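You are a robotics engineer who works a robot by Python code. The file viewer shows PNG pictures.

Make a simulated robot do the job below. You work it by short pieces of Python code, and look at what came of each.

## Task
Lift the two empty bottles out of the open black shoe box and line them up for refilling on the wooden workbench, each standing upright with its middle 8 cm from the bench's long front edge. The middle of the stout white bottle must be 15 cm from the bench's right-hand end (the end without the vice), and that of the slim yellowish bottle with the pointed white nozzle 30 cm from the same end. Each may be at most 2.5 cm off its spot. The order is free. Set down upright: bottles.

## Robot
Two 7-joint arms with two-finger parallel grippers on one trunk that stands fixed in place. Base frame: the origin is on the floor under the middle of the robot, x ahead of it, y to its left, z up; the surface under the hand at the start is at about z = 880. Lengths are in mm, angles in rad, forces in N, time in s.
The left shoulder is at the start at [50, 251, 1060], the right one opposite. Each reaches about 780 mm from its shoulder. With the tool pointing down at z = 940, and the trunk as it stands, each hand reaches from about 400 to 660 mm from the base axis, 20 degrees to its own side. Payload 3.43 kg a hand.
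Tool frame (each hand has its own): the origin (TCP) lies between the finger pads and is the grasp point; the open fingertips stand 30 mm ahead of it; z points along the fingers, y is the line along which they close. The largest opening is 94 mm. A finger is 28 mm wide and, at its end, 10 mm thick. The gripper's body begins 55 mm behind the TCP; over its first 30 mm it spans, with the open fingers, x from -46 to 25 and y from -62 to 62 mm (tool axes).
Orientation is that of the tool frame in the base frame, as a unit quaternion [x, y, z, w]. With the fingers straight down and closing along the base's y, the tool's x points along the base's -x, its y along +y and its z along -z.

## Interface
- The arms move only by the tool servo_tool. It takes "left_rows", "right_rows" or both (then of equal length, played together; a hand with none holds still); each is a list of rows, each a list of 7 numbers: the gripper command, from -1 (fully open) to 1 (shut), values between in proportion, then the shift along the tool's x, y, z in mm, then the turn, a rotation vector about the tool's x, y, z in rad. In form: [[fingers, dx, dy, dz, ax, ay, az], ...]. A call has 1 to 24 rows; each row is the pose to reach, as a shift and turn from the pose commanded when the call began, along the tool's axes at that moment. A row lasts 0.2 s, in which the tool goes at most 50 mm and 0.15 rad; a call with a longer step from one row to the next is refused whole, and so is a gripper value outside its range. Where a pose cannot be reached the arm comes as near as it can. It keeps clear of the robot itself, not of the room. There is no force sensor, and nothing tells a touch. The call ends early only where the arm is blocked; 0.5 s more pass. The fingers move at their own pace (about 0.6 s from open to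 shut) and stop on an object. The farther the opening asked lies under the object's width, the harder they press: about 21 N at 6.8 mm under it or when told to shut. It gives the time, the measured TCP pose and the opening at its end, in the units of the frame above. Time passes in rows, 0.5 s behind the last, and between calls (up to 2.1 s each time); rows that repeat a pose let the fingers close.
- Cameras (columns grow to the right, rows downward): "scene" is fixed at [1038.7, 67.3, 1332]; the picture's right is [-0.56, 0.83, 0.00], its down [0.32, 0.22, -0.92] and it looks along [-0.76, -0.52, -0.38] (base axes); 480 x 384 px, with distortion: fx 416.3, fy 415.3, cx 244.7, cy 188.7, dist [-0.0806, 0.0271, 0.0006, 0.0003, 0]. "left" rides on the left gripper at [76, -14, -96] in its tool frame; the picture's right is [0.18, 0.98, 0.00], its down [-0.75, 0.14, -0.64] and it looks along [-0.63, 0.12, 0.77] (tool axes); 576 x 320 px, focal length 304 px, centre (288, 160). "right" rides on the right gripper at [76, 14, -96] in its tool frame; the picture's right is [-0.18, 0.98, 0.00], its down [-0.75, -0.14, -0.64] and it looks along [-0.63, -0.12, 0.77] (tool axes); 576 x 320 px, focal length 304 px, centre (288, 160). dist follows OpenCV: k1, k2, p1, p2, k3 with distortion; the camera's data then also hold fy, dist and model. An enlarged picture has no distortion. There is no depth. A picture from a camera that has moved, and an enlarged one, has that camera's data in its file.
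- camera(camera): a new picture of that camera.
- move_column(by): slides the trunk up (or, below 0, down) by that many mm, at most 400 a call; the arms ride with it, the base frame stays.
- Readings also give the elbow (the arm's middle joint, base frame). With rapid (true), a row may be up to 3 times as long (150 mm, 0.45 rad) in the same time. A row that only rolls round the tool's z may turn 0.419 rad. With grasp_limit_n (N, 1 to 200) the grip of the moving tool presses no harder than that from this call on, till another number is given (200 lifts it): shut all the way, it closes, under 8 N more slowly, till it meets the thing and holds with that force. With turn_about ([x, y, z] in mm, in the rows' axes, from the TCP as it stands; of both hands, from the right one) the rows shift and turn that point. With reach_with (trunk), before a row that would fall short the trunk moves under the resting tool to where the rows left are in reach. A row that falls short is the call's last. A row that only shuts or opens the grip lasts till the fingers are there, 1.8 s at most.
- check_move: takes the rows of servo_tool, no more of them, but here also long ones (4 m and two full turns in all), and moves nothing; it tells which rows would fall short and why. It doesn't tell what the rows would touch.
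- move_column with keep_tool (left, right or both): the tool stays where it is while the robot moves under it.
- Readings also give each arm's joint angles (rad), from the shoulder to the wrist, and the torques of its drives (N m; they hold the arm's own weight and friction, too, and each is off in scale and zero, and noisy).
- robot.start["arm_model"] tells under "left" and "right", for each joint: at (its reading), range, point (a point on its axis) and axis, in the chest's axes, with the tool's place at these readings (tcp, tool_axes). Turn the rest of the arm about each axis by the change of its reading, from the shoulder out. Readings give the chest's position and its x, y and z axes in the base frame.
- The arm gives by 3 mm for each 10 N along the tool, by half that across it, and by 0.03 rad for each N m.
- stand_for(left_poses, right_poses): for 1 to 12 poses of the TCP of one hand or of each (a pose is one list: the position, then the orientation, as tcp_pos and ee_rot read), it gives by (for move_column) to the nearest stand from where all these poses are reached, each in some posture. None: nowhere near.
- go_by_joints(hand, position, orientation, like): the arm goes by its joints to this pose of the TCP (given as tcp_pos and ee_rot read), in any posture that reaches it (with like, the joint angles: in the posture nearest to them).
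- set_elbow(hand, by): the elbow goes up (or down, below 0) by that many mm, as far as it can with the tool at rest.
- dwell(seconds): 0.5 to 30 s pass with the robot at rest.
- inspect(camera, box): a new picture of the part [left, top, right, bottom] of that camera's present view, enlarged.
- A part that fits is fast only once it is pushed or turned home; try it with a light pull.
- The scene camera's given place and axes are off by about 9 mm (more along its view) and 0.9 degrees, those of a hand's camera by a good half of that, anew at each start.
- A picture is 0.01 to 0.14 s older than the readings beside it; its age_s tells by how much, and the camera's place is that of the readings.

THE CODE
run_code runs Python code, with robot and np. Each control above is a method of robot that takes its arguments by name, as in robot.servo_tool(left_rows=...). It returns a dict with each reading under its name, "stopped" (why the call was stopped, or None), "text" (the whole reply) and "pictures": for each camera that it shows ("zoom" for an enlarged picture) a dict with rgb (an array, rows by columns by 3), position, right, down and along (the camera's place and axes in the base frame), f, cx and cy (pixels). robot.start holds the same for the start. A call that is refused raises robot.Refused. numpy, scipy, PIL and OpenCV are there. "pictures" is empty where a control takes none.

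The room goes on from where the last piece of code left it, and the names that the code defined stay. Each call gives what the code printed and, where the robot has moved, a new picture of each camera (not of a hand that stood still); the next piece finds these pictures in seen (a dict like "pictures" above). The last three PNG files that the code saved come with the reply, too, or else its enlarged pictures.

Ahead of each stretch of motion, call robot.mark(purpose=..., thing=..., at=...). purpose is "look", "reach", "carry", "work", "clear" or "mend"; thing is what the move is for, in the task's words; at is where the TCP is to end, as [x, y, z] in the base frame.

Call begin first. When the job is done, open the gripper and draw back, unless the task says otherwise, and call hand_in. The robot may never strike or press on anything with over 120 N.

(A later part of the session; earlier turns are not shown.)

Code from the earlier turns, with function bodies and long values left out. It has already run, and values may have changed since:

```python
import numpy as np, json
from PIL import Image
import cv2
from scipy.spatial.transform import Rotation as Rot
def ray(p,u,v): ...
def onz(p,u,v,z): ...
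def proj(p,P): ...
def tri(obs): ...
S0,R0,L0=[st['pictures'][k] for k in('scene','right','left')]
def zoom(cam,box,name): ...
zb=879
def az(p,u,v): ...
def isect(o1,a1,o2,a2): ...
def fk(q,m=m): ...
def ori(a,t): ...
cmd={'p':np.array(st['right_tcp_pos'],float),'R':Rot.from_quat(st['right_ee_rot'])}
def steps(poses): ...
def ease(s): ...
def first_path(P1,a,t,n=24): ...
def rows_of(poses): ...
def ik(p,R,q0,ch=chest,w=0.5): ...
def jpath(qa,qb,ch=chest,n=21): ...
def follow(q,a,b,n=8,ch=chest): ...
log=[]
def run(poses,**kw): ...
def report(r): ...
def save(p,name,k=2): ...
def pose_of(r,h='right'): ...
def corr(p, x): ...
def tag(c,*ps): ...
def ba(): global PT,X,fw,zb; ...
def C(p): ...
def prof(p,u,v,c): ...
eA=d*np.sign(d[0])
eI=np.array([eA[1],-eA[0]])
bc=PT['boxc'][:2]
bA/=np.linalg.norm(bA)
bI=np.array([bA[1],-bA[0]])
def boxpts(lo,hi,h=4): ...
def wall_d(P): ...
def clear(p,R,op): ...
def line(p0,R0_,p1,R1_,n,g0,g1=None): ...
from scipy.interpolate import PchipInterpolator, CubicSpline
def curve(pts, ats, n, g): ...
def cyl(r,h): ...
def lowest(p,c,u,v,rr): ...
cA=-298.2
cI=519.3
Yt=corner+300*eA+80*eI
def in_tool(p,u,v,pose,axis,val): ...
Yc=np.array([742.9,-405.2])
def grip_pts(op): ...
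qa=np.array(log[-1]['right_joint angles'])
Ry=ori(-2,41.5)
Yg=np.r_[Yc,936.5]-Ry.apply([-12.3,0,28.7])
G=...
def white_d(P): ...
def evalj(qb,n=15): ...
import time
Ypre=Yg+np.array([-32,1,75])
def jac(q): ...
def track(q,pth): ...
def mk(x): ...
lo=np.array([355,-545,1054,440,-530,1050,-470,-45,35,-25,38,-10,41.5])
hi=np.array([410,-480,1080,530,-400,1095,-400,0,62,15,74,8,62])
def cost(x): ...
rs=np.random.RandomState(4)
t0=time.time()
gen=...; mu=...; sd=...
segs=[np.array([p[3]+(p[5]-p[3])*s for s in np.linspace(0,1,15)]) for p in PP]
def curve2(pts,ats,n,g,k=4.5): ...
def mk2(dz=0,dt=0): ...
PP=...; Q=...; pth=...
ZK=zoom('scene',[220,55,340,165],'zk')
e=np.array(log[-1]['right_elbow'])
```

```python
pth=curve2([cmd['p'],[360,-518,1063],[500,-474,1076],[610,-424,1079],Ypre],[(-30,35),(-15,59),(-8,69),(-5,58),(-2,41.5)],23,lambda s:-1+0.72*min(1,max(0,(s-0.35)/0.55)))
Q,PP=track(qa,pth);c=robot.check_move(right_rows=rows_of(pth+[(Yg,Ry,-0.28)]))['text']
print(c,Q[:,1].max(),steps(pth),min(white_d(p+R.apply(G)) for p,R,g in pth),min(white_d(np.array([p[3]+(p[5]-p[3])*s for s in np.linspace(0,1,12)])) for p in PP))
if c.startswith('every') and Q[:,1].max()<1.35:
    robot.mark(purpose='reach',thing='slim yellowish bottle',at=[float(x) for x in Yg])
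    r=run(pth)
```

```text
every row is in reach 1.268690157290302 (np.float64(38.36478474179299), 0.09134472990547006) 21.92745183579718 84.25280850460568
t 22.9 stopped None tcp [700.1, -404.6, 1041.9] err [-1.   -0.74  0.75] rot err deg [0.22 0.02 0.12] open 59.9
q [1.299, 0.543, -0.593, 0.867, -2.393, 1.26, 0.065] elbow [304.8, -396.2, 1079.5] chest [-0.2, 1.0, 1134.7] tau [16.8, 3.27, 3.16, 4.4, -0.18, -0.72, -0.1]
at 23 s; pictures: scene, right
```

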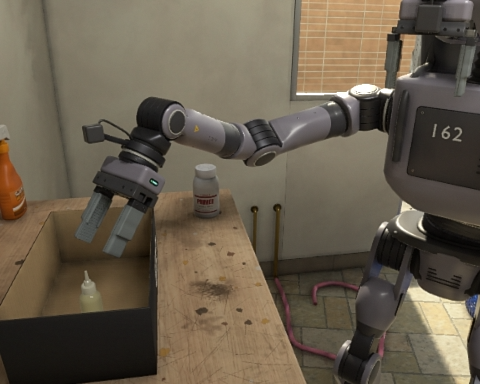

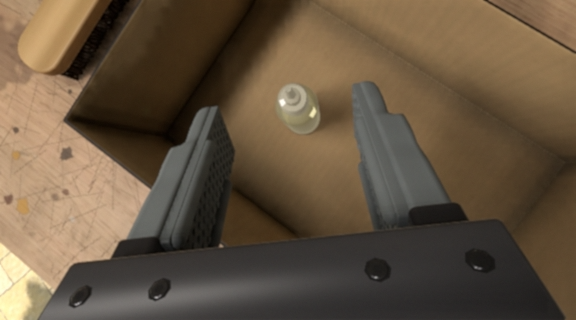

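```python
R5=seen['right'];ZL=zoom('right',[250,70,350,145],'zl');save(ZL,'zl');tag(1,R5,ZL);ZM=zoom('scene',[40,150,180,330],'zm');save(ZM,'zm');tag(0,ZM)
print('pred nozzle',proj(C(ZL),PT['nozzle'])*2,'base',proj(C(ZL),np.r_[Yc,883.4])*2)
for u,v in[(65,120),(150,187),(222,245)]:
    P=onz(C(R5),u,v,996.3)[:2]-bc;print('rim',P@bA,P@bI)
```

```text
zl {'f': 1294.9, 'cx': 236.8, 'cy': 384.0, 'rgb': (320, 576, 3)}
zm {'f': 863.9, 'cx': 525.4, 'cy': 82.1, 'rgb': (384, 480, 3)}
pred nozzle [492.74 147.89] base [610.78 398.72]
rim 306.85375374290385 0.6913345262152149
rim 237.30911372700749 -0.10892222441350687
rim 182.37358676145425 -1.3138015001571641
at 23 s; pictures: zl.png, zm.png
```

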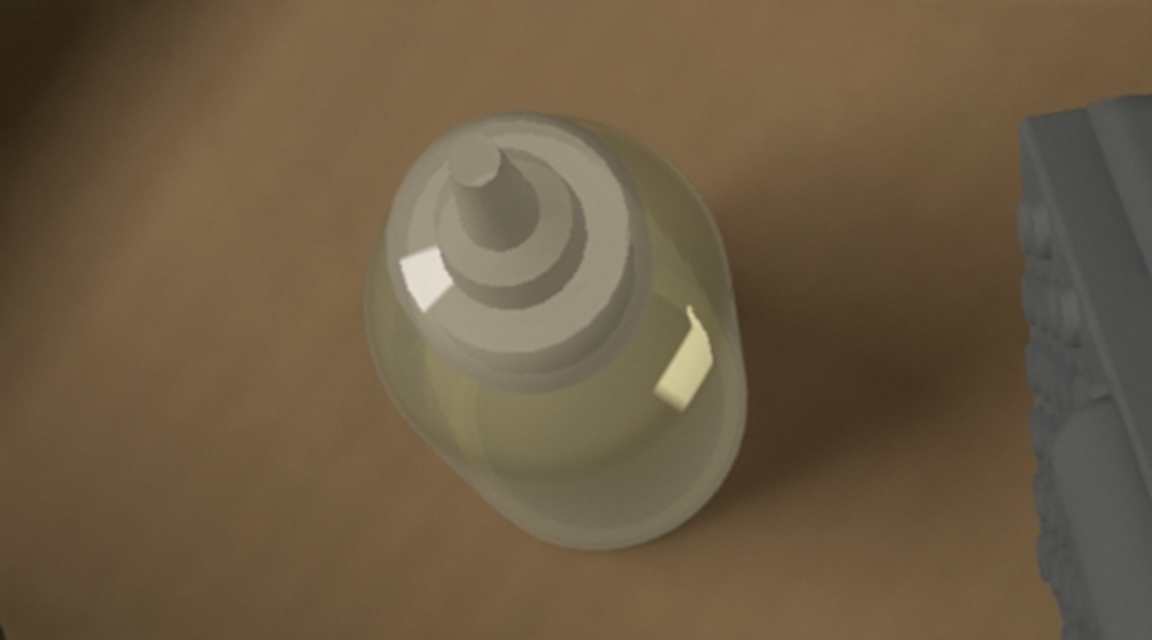

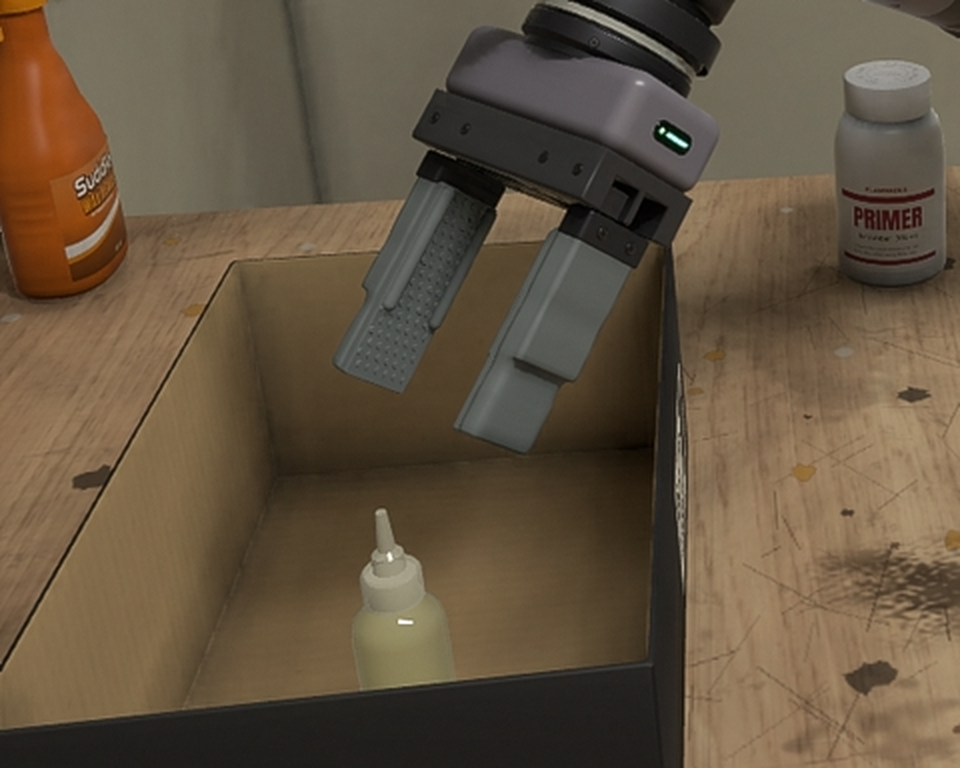

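```python
Yc=np.array([742.6,-404.4]);Yg=np.r_[Yc,936.0]-Ry.apply([-12.3,0,28.7])
chest=np.array(log[-1]['chest position']);S=chest+[50,-251.1,0]
pth=curve([cmd['p'],Yg+[-8,0,32],Yg],[(-2,41.5)]*3,9,-0.28)
for p,R,g in pth: print(p,round(np.linalg.norm(p-190*R.apply([0,0,1])-S),1),clear(p,R,60))
c=robot.check_move(right_rows=rows_of(pth))['text'];print(c)
if c.startswith('every'):
    robot.mark(purpose='reach',thing='slim yellowish bottle',at=[float(x) for x in Yg])
    r=run(pth)
    ZN=zoom('scene',[55,220,175,320],'zn');save(ZN,'zn');tag(0,ZN)
```

```text
[ 702.84 -403.88 1038.81] 549.9 {'body': 67.8, 'lump': 55.5, 'wrist': 92.2, 'fing': 38.5}
[ 707.29 -403.92 1032.44] 553.7 {'body': 61.4, 'lump': 49.1, 'wrist': 85.9, 'fing': 35.7}
[ 713.17 -403.98 1022.99] 558.8 {'body': 52.0, 'lump': 39.9, 'wrist': 76.4, 'fing': 33.4}
[ 719.21 -404.03 1011.45] 564.1 {'body': 40.5, 'lump': 29.5, 'wrist': 64.9, 'fing': 30.8}
[ 724.34 -404.06  998.96] 568.8 {'body': 28.4, 'lump': 20.1, 'wrist': 52.4, 'fing': 27.0}
[ 728.21 -404.06  986.72] 572.5 {'body': 17.6, 'lump': 14.8, 'wrist': 40.1, 'fing': 22.7}
[ 730.9  -404.06  976.03] 575.3 {'body': 11.0, 'lump': 10.6, 'wrist': 29.4, 'fing': 18.5}
[ 732.35 -404.06  968.49] 577.0 {'body': 7.8, 'lump': 7.4, 'wrist': 21.9, 'fing': 15.2}
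[ 732.8  -404.06  965.65] 577.5 {'body': 6.6, 'lump': 6.1, 'wrist': 19.1, 'fing': 14.0}
every row is in reach
t 25.0 stopped None tcp [732.3, -406.1, 966.5] err [-0.5  -2.04  0.85] rot err deg [ 0.15  0.02 -0.02] open 59.9
q [1.319, 0.412, -0.62, 0.494, -2.379, 0.995, -0.079] elbow [322.6, -362.4, 1081.6] chest [-0.2, 0.9, 1134.7] tau [17.12, 2.24, 2.08, 5.42, -0.05, -0.69, -0.06]
zn {'f': 1549.8, 'cx': 731.5, 'cy': -117.2, 'rgb': (384, 480, 3)}
at 25 s; pictures: scene, right, zn.png
```

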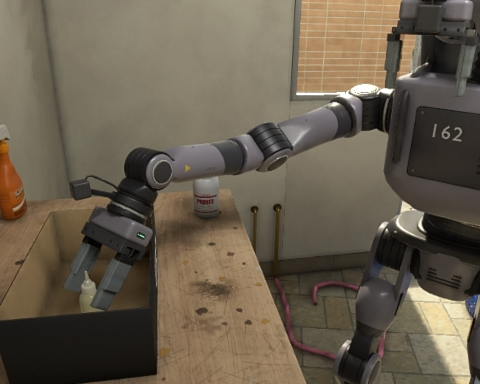

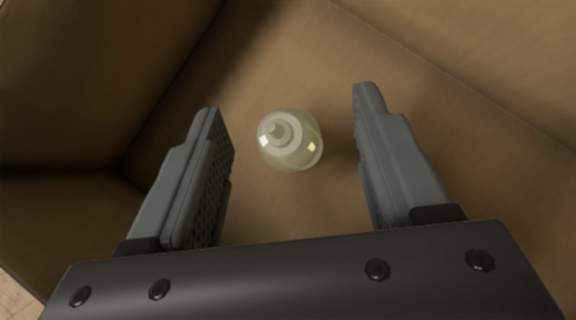

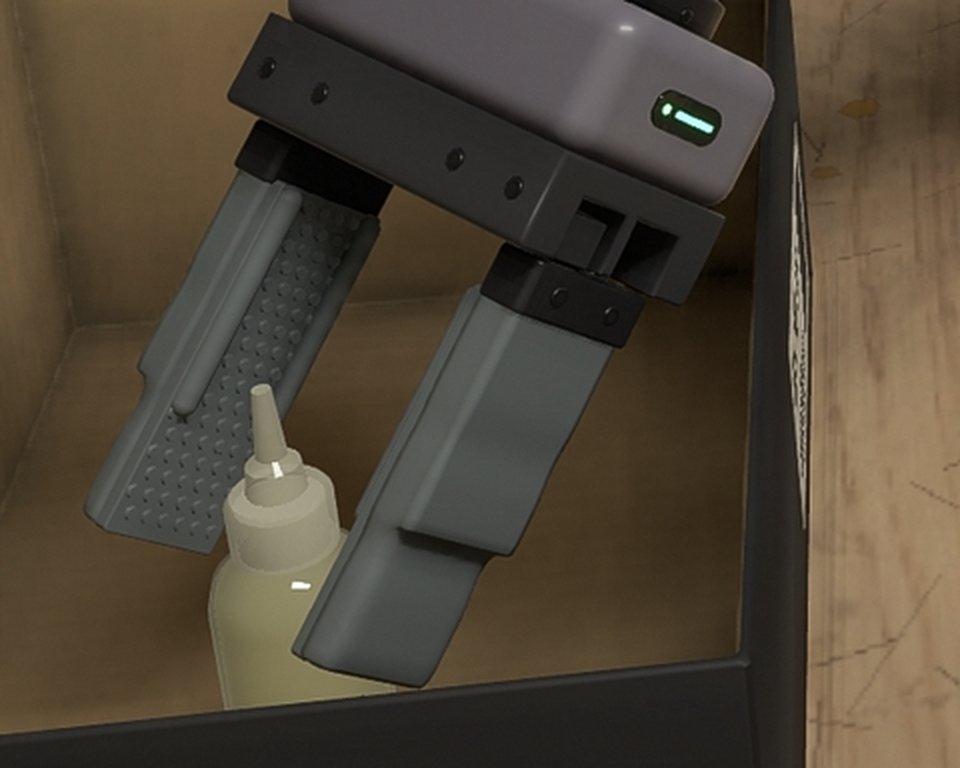

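```python
ZO=zoom('right',[235,95,345,185],'zo');save(ZO,'zo');tag(1,ZO)
im=cv2.resize(ZO['rgb'],None,fx=2,fy=2,interpolation=cv2.INTER_CUBIC)
t,Q=pose_of(log[-1]);cn=t+Q.apply([-12.3,0,28.7]);print('pad corner',cn)
for rr,h in[(15.8,942),(2,991.5),(10.3,965)]:
    for a in np.linspace(0,2*np.pi,30):
        u=proj(C(ZO),np.r_[cn[:2]+[rr*np.cos(a),rr*np.sin(a)],h])*2;cv2.circle(im,(int(u[0]),int(u[1])),2,(0,255,0),-1)
Image.fromarray(im).save('zo.png')
```

```text
zo {'f': 1079.1, 'cx': 280.9, 'cy': 231.1, 'rgb': (320, 576, 3)}
pad corner [ 742.09 -406.37  936.85]
at 25 s; pictures: zo.png
```

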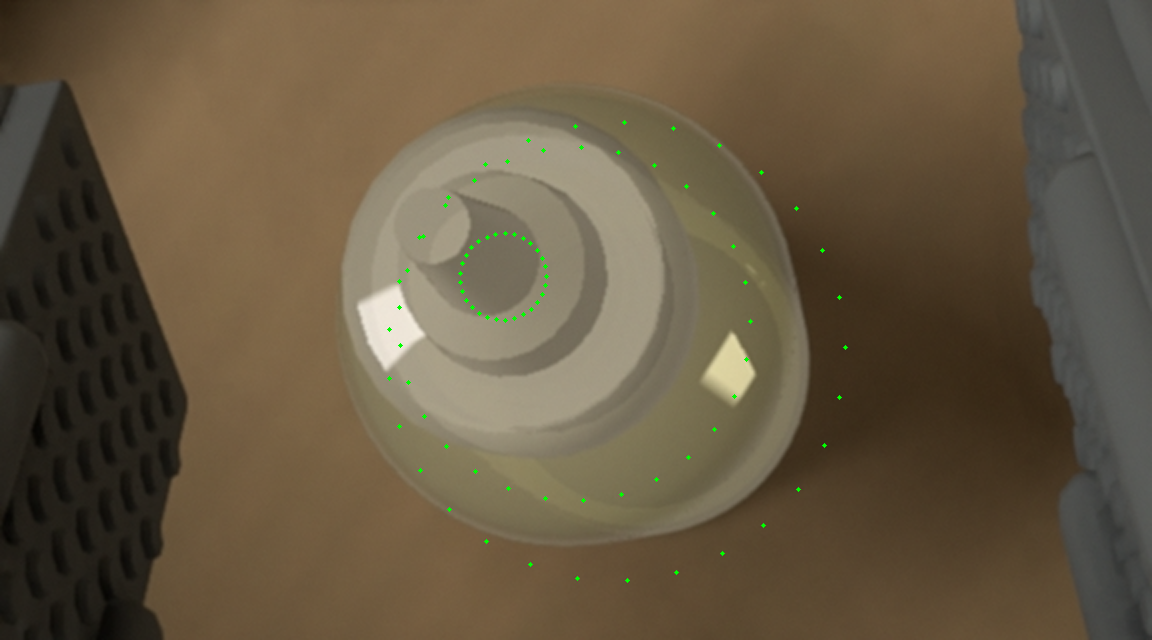

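```python
a1=onz(C(ZO),433/2,226/2,991.5);a2=onz(C(ZO),566/2,315/2,942);print(a1,a2)
d=(a1[:2]+a2[:2])/2-cn[:2];print(d)
d=d*[0.9,0.85]
Yg2=cmd['p']+np.r_[d,-0.8]
pth=[(cmd['p']+(Yg2-cmd['p'])*0.6,Ry,-0.15),(Yg2,Ry,0.0),(Yg2,Ry,0.1),(Yg2,Ry,1)]
c=robot.check_move(right_rows=rows_of(pth))['text'];print(c,clear(Yg2,Ry,50))
if c.startswith('every'):
    robot.mark(purpose='reach',thing='slim yellowish bottle',at=[float(x) for x in Yg2])
    r=run(pth,grasp_limit_n=12)
    ZP=zoom('scene',[55,220,175,320],'zp');save(ZP,'zp');tag(0,ZP)
    ZQ=zoom('right',[235,95,345,185],'zq');save(ZQ,'zq');tag(1,ZQ)
```

```text
[ 745.01 -403.53  991.5 ] [ 745.13 -403.55  942.  ]
[2.99 2.83]
every row is in reach {'body': 6.2, 'lump': 5.9, 'wrist': 18.3, 'fing': 16.5}
t 27.2 stopped None tcp [735.8, -403.2, 965.6] err [ 0.31 -1.55  0.75] rot err deg [ 0.15 -0.08 -0.02] open 30.8
q [1.335, 0.393, -0.621, 0.452, -2.377, 0.976, -0.093] elbow [326.7, -353.5, 1087.5] chest [-0.4, 1.0, 1134.8] tau [15.82, 2.44, 1.33, 4.67, -0.1, -0.36, 0.01]
zp {'f': 1549.8, 'cx': 731.5, 'cy': -117.2, 'rgb': (384, 480, 3)}
zq {'f': 1079.1, 'cx': 280.9, 'cy': 231.1, 'rgb': (320, 576, 3)}
at 27 s; pictures: scene, right, zp.png, zq.png
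```

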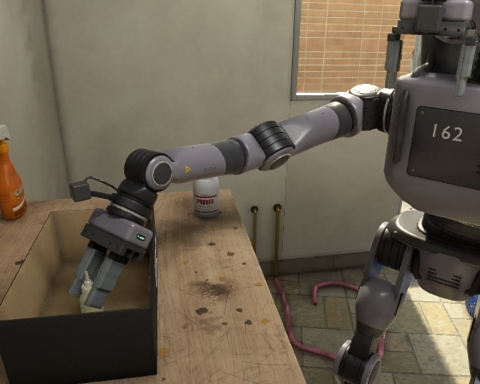

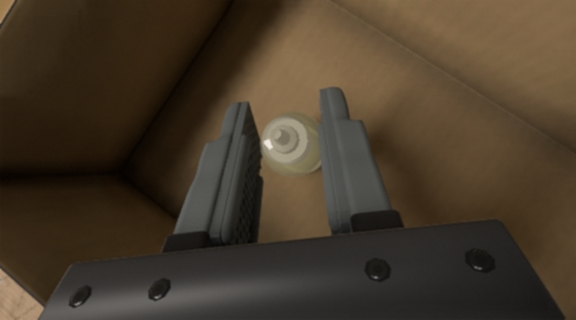

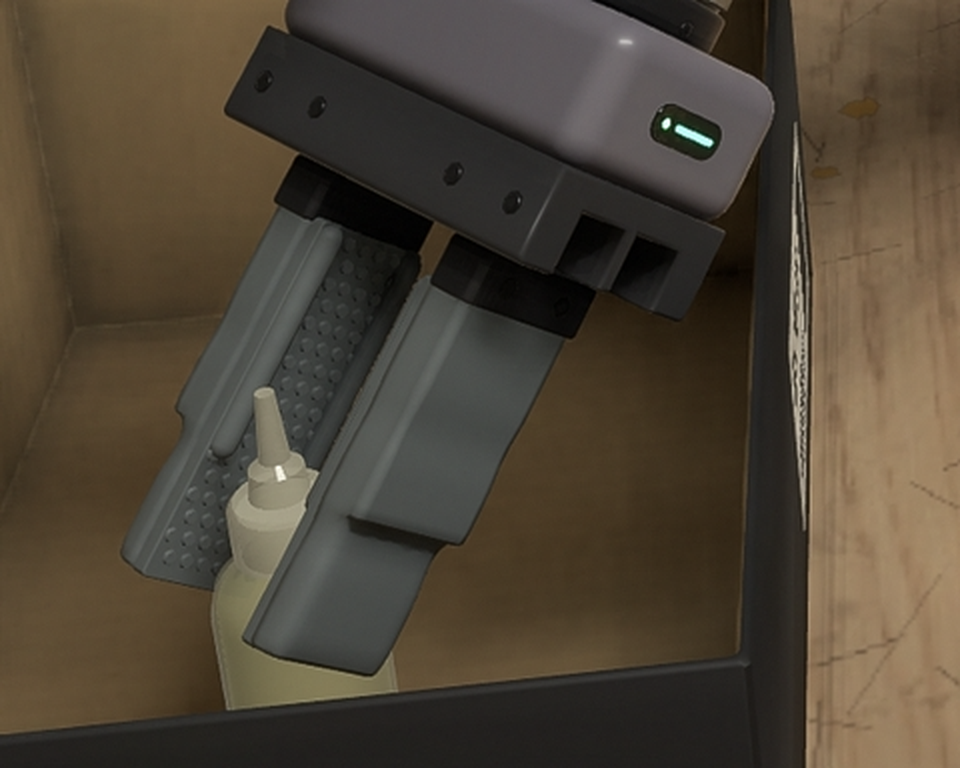

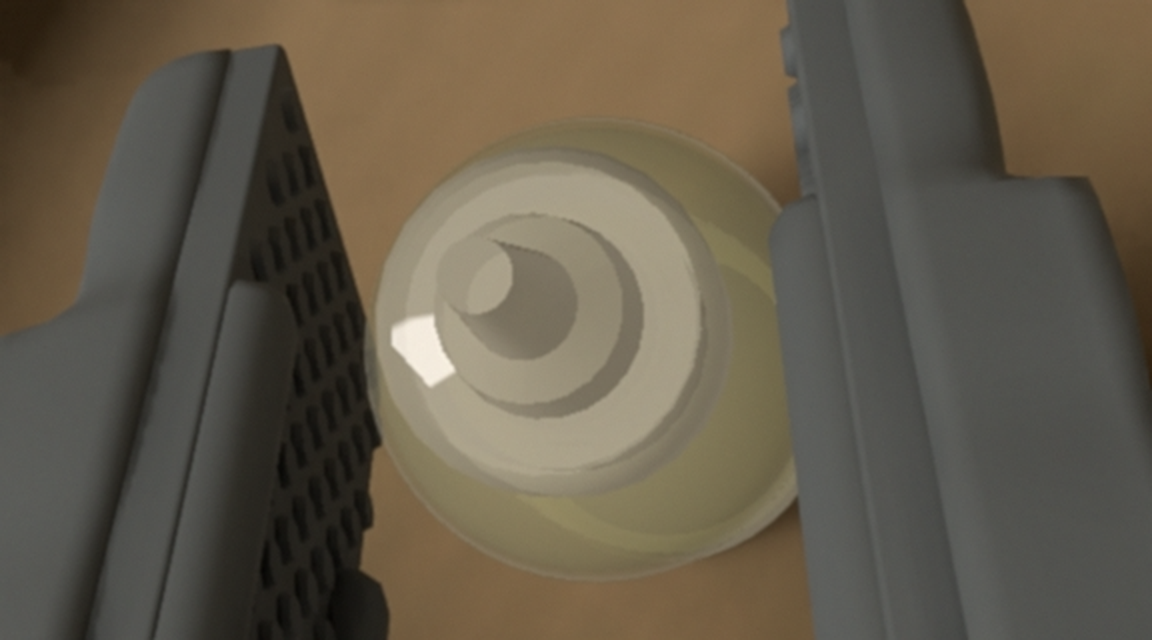

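```python
Yg_meas=pose_of(log[-1]);ax_=onz(C(ZQ),475/2,277/2,991.5);print(ax_)
Yloc=Yg_meas[1].inv().apply(np.r_[ax_[:2],883.4]-Yg_meas[0]);print('base in tool',Yloc)
Rq=ori(-20,41.5);Yp=np.r_[Yt,880.8]-Rq.apply(Yloc);Yh=Yp+[0,0,16];print(Yp)
p=cmd['p'];qa=np.array(log[-1]['right_joint angles'])
pth=curve([p,p+[-7,0,52],[700,-402,1088],[640,-403,1103],[545,-406,1094],[450,-415,1035],Yh],[(-2,41.5)]*3+[(-4,41.5),(-10,41.5),(-17,41.5),(-20,41.5)],24,1)
Q,PP=track(qa,pth);G=np.vstack([v[::5] for v in grip_pts(60).values()])
print(steps(pth),'bottle-box',[round(float(wall_d(cyl(16,70)+q+R.apply(Yloc)))) for q,R,g in pth])
print('hand-box',[round(float(wall_d(q+R.apply(G)))) for q,R,g in pth[:12]],'hand-white',min(white_d(q+R.apply(G)) for q,R,g in pth))
aw=[round(float(white_d(np.array([p[3]+(p[5]-p[3])*s for s in np.linspace(0,1,12)])))) for p in PP];print('arm-white',aw);print(Q[::3]);print(PP[::3,3].round())
print(robot.check_move(right_rows=rows_of(pth))['text'],'|',robot.check_move(right_rows=rows_of(pth[1::2]+[(Yp,Rq,1),(Yp-50*Rq.apply([0,0,1]),Rq,-1),(Yp+[-50,30,130],Rq,-1)]))['text'])
```

```text
[ 743.89 -402.77  991.5 ]
base in tool [-48.51  -0.49  66.85]
[ 416.78 -420.85  963.01]
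(np.float64(30.176373647063794), 0.03482305167219622) bottle-box [73, 73, 72, 71, 69, 65, 60, 52, 42, 30, 24, 23, 20, 29, 42, 57, 70, 81, 89, 96, 101, 105, 107, 107]
hand-box [8, 11, 16, 24, 38, 50, 63, 76, 79, 78, 77, 76] hand-white 61.54987736067187
arm-white [170, 170, 169, 167, 166, 165, 164, 158, 142, 120, 104, 95, 94, 100, 108, 120, 134, 145, 153, 158, 161, 160, 156, 154]
[[ 1.34  0.4  -0.62  0.46 -2.38  0.98 -0.09]
 [ 1.36  0.42 -0.63  0.54 -2.39  1.07 -0.05]
 [ 1.42  0.48 -0.63  0.69 -2.39  1.24  0.01]
 [ 1.31  0.65 -0.58  1.14 -2.36  1.47  0.19]
 [ 1.1   0.87 -0.49  1.63 -2.3   1.64  0.46]
 [ 0.83  1.08 -0.35  1.98 -2.24  1.66  0.7 ]
 [ 0.43  1.31 -0.18  2.2  -2.21  1.5   0.92]
 [-0.04  1.48  0.07  2.27 -2.26  1.29  1.11]]
[[ 325. -354. 1086.]
 [ 324. -361. 1094.]
 [ 319. -377. 1109.]
 [ 289. -422. 1089.]
 [ 235. -471. 1060.]
 [ 170. -509. 1050.]
 [ 102. -536. 1069.]
 [  69. -547. 1109.]]
every row is in reach | every row is in reach
at 27 s; pictures: scene
```

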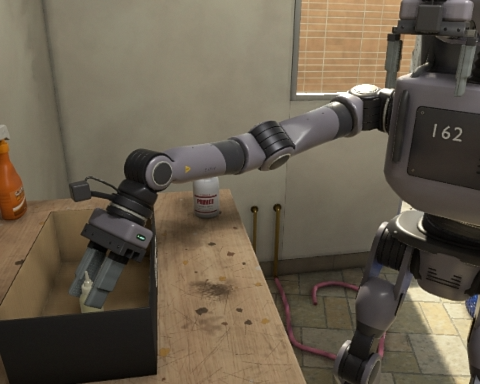

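```python
robot.mark(purpose='carry',thing='slim yellowish bottle',at=[float(x) for x in Yp])
r=run(pth)
t,Q=pose_of(r);B=t+Q.apply(Yloc);print('base',B,'from end',B[:2]@eA-cA,'front',B[:2]@eI-cI)
u=proj(C(S0),B+[0,0,50]);ZS=zoom('scene',[int(u[0]-45),int(u[1]-45),int(u[0]+45),int(u[1]+45)],'zs');tag(0,ZS)
im=cv2.resize(ZS['rgb'],None,fx=2,fy=2,interpolation=cv2.INTER_CUBIC)
for rr,h in[(15,0),(15.8,58),(2,108.1)]:
    for a in np.linspace(0,2*np.pi,24):
        u=proj(C(ZS),B+[rr*np.cos(a),rr*np.sin(a),h])*2;cv2.circle(im,(int(u[0]),int(u[1])),1,(0,255,0),-1)
Image.fromarray(im).save('zs.png')
ZT=zoom('right',[235,95,345,185],'zt');save(ZT,'zt');tag(1,ZT)
```

```text
t 32.5 stopped None tcp [418.5, -421.3, 978.2] err [ 1.72 -0.45 -0.81] rot err deg [0.02 0.1  0.16] open 30.8
q [-0.024, 1.271, 0.124, 2.281, -2.342, 1.431, 0.972] elbow [67.4, -534.7, 1050.8] chest [1.2, 0.0, 1134.4] tau [5.81, 9.77, 6.05, 1.61, -0.88, -0.45, -0.08]
base [ 426.01 -423.52  895.97] from end 300.8391003816768 front 81.40442272633732
zs {'f': 1765.1, 'cx': 379.3, 'cy': 75.3, 'rgb': (384, 480, 3)}
zt {'f': 1079.1, 'cx': 280.9, 'cy': 231.1, 'rgb': (320, 576, 3)}
at 32 s; pictures: scene, right, zs.png, zt.png
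```

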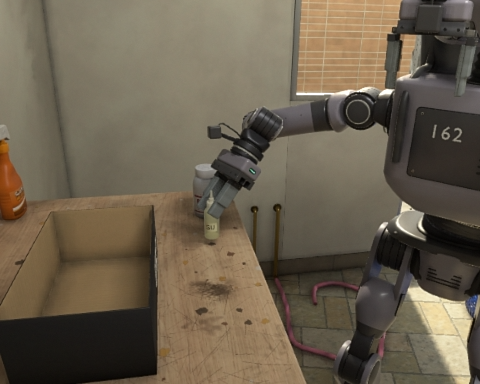

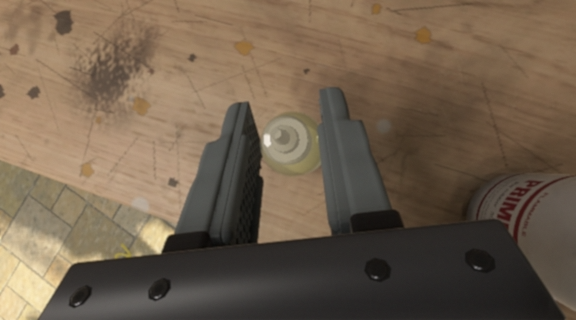

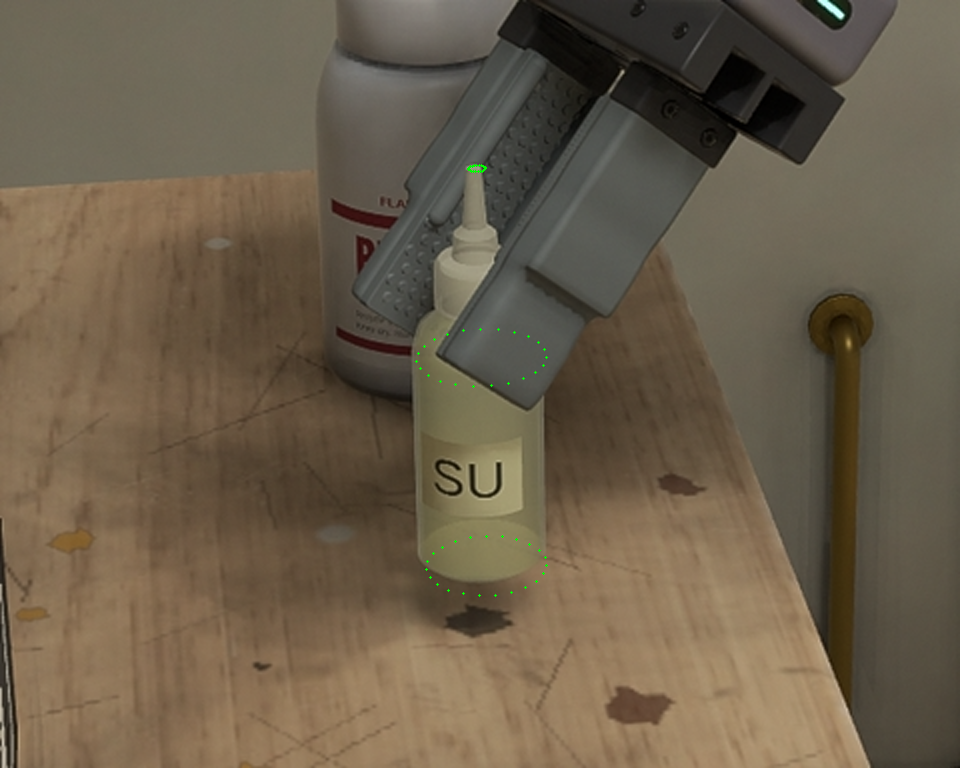

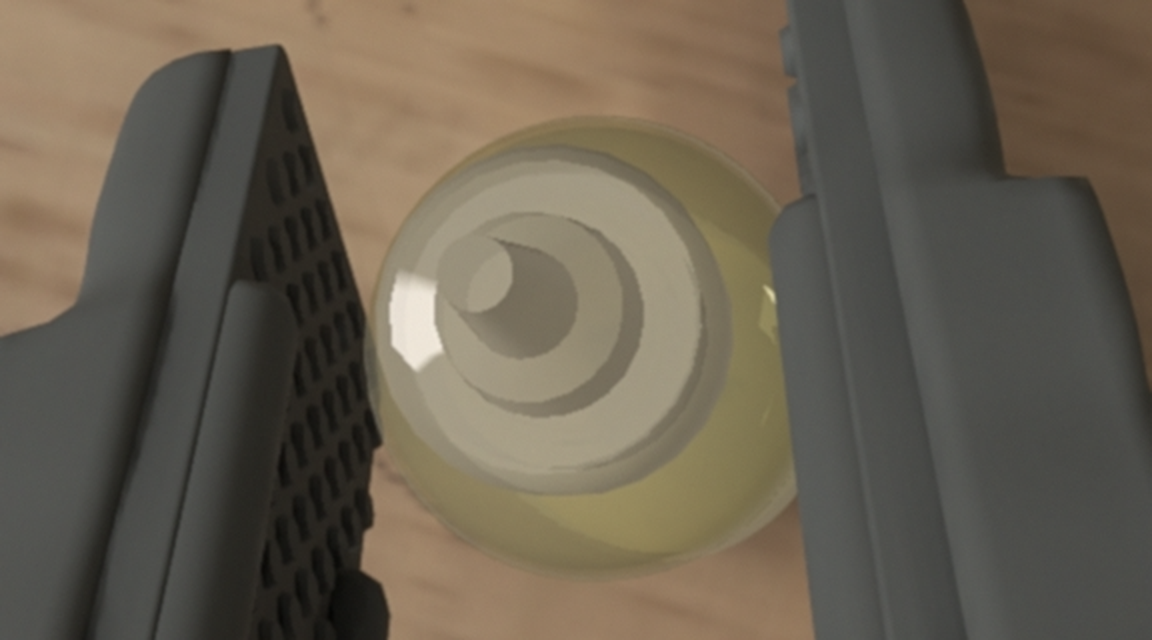

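```python
Yp=np.r_[cmd['p'][:2]+[-0.8,0.2],960.5]
robot.mark(purpose='carry',thing='slim yellowish bottle',at=[float(x) for x in Yp])
r=run(line(cmd['p'],cmd['R'],Yp,Rq,5,1))
u=proj(C(S0),B+[0,0,50]);ZU=zoom('scene',[int(u[0]-45),int(u[1]-45),int(u[0]+45),int(u[1]+45)],'zu');tag(0,ZU);save(ZU,'zu')
ZV=zoom('right',[235,95,345,185],'zv');save(ZV,'zv');tag(1,ZV)
```

```text
t 33.7 stopped None tcp [417.3, -420.9, 960.5] err [ 1.32 -0.25  0.  ] rot err deg [-0.09 -0.1   0.03] open 30.8
q [-0.075, 1.243, 0.122, 2.285, -2.398, 1.403, 0.976] elbow [62.0, -536.5, 1038.8] chest [1.1, 0.1, 1134.4] tau [5.64, 9.2, 4.57, 2.1, -0.57, -0.24, -0.02]
zu {'f': 1765.1, 'cx': 379.3, 'cy': 75.3, 'rgb': (384, 480, 3)}
zv {'f': 1079.1, 'cx': 280.9, 'cy': 231.1, 'rgb': (320, 576, 3)}
at 34 s; pictures: scene, right, zu.png, zv.png
```

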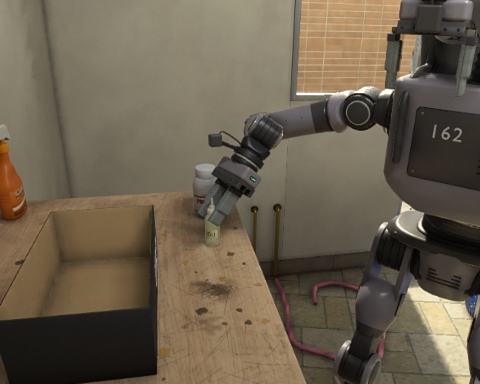

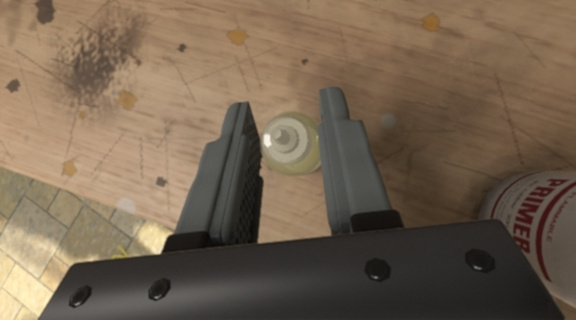

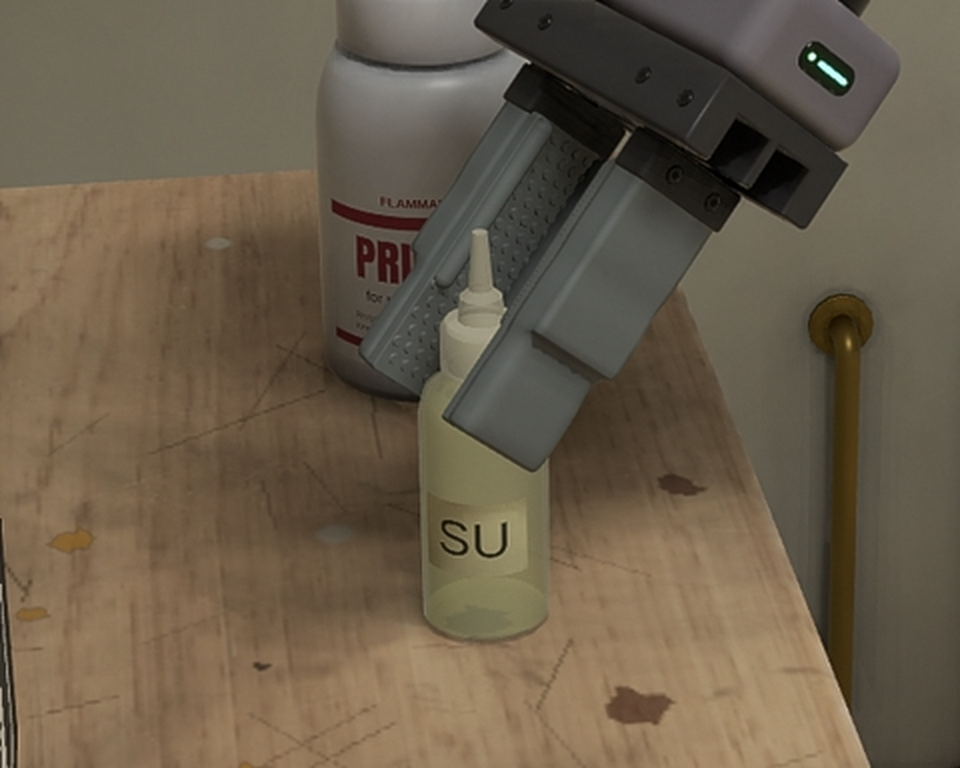

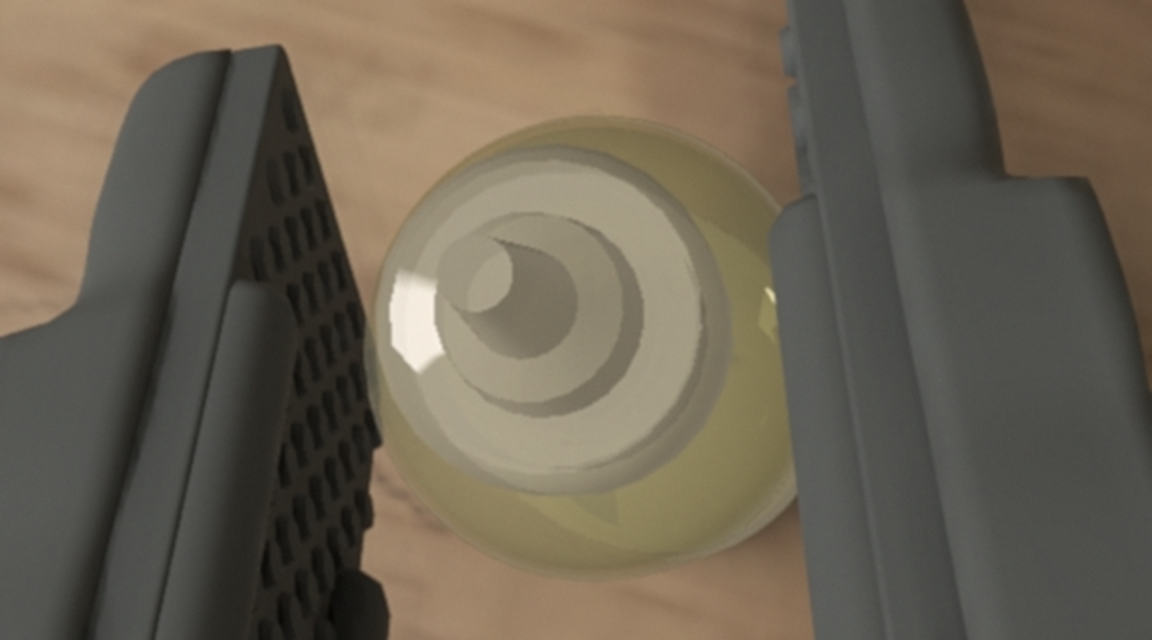

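```python
Pe=np.array([392,-398,1105.])
robot.mark(purpose='clear',thing='slim yellowish bottle',at=[float(x) for x in Pe])
p=cmd['p'].copy()
up=curve([p,p+[-10,4,60],Pe],[(-20,41.5)]*3,9,-1)
c=robot.check_move(right_rows=rows_of([(p,Rq,-1)]+up))['text'];print(c)
if c.startswith('every'):
    r=run([(p,Rq,-1)])
    if r['right_opening']>85: r=run(up)
```

```text
every row is in reach
t 34.9 stopped None tcp [417.1, -420.6, 960.3] err [ 1.12  0.05 -0.2 ] rot err deg [-0.09 -0.1   0.03] open 94.0
q [-0.075, 1.243, 0.122, 2.286, -2.4, 1.403, 0.976] elbow [62.0, -536.5, 1038.8] chest [1.2, 0.0, 1134.4] tau [5.93, 9.78, 5.48, 1.86, -0.73, -0.36, -0.07]
t 37.0 stopped None tcp [392.6, -397.6, 1106.8] err [0.6 0.4 1.8] rot err deg [-0.09 -0.1   0.03] open 94.0
q [0.185, 1.775, 0.187, 2.32, -1.822, 1.379, 1.143] elbow [57.8, -538.3, 1202.9] chest [-0.2, 0.5, 1136.0] tau [4.85, 9.3, 5.16, -2.2, -0.78, -0.3, -0.1]
at 37 s; pictures: scene, right
```

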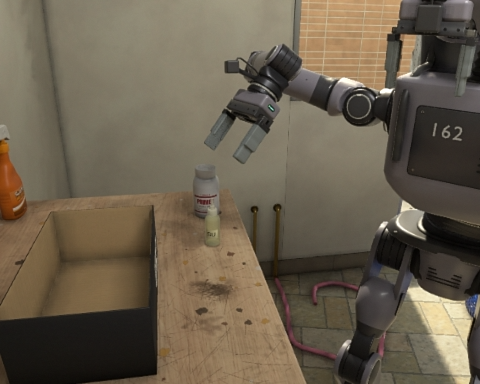

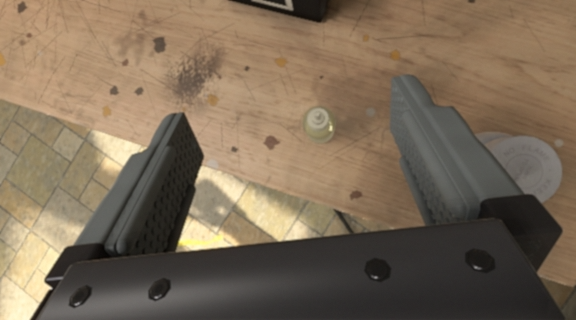

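```python
R6=seen['right'];S6=seen['scene'];tag(1,R6);tag(0,S6)
ZW=zoom('scene',[165,155,255,255],'zw');save(ZW,'zw');tag(0,ZW)
for n,(u,v,z) in dict(slim=(319,117,988),white=(526,167,1005)).items():
    P=onz(C(R6),u,v,z);print(n,P,'from end',round(P[:2]@eA-cA,1),'from front',round(P[:2]@eI-cI,1),'scene px',proj(C(ZW),P)*2)
print('front edge check',[round(onz(C(R6),u,v,zb-2)[:2]@eI-cI,1) for u,v in[(0,100),(220,168),(410,230)]])
Image.fromarray(np.hstack([S0['rgb'][120:,:300],S6['rgb'][120:,:300]])).resize((1200,528),Image.LANCZOS).save('cmp.png')
```

```text
zw {'f': 1587.7, 'cx': 373.0, 'cy': 129.3, 'rgb': (384, 480, 3)}
slim [ 419.79 -424.34  988.  ] from end 295.8 from front 77.6 scene px [506.12 321.76]
white [ 320.01 -529.83 1005.  ] from end 150.7 from front 81.8 scene px [437.43  83.46]
front edge check [np.float64(-2.7), np.float64(2.3), np.float64(2.5)]
at 37 s; pictures: zw.png, cmp.png
```

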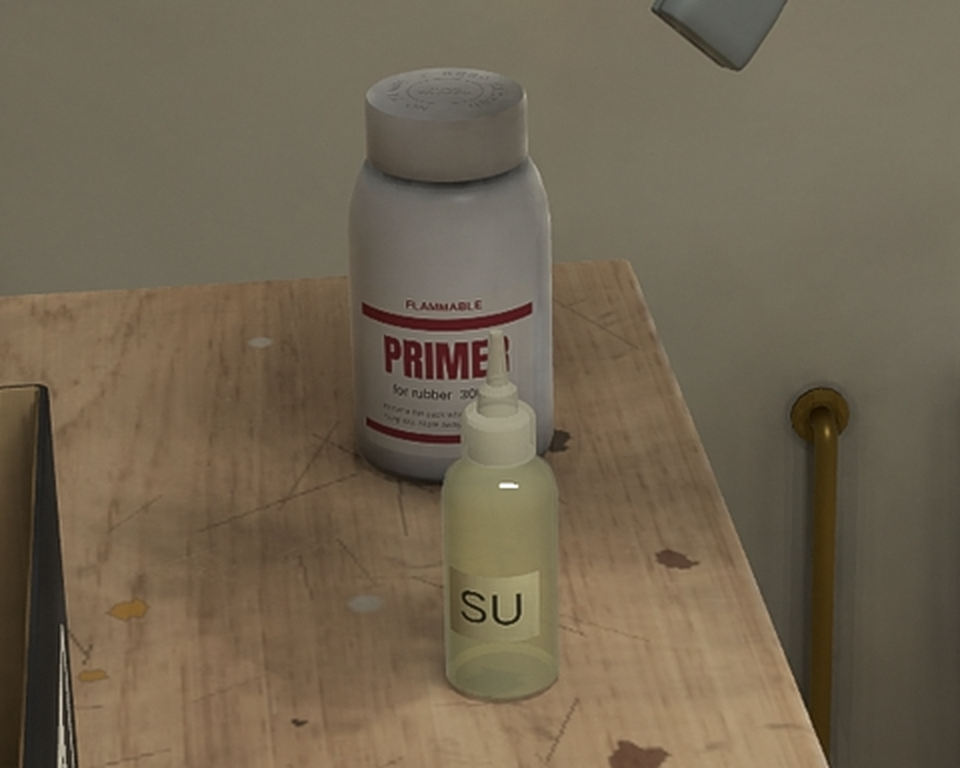

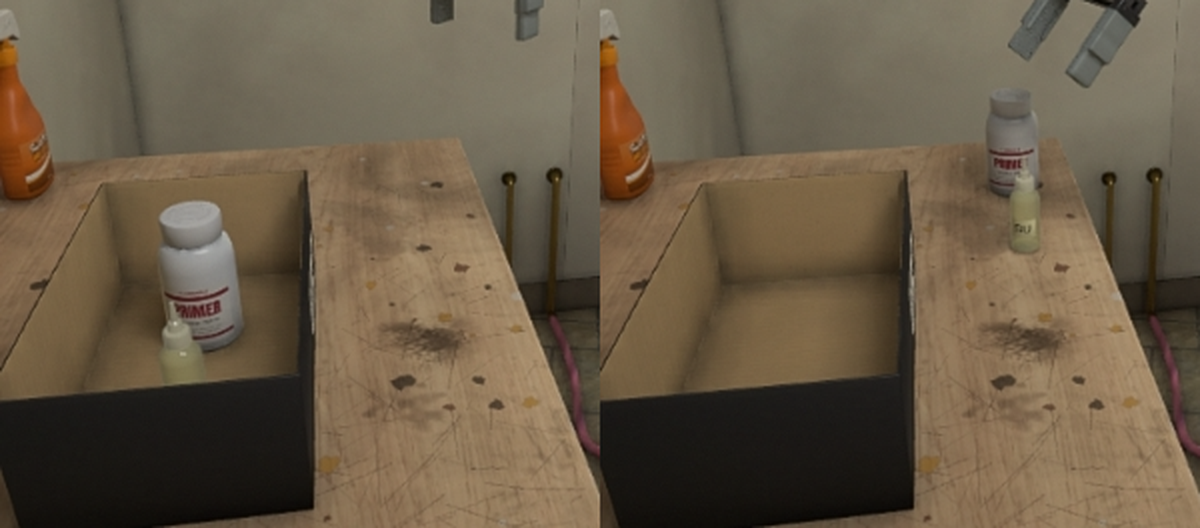

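Request:
hand_in()

```text
Handed in.
```

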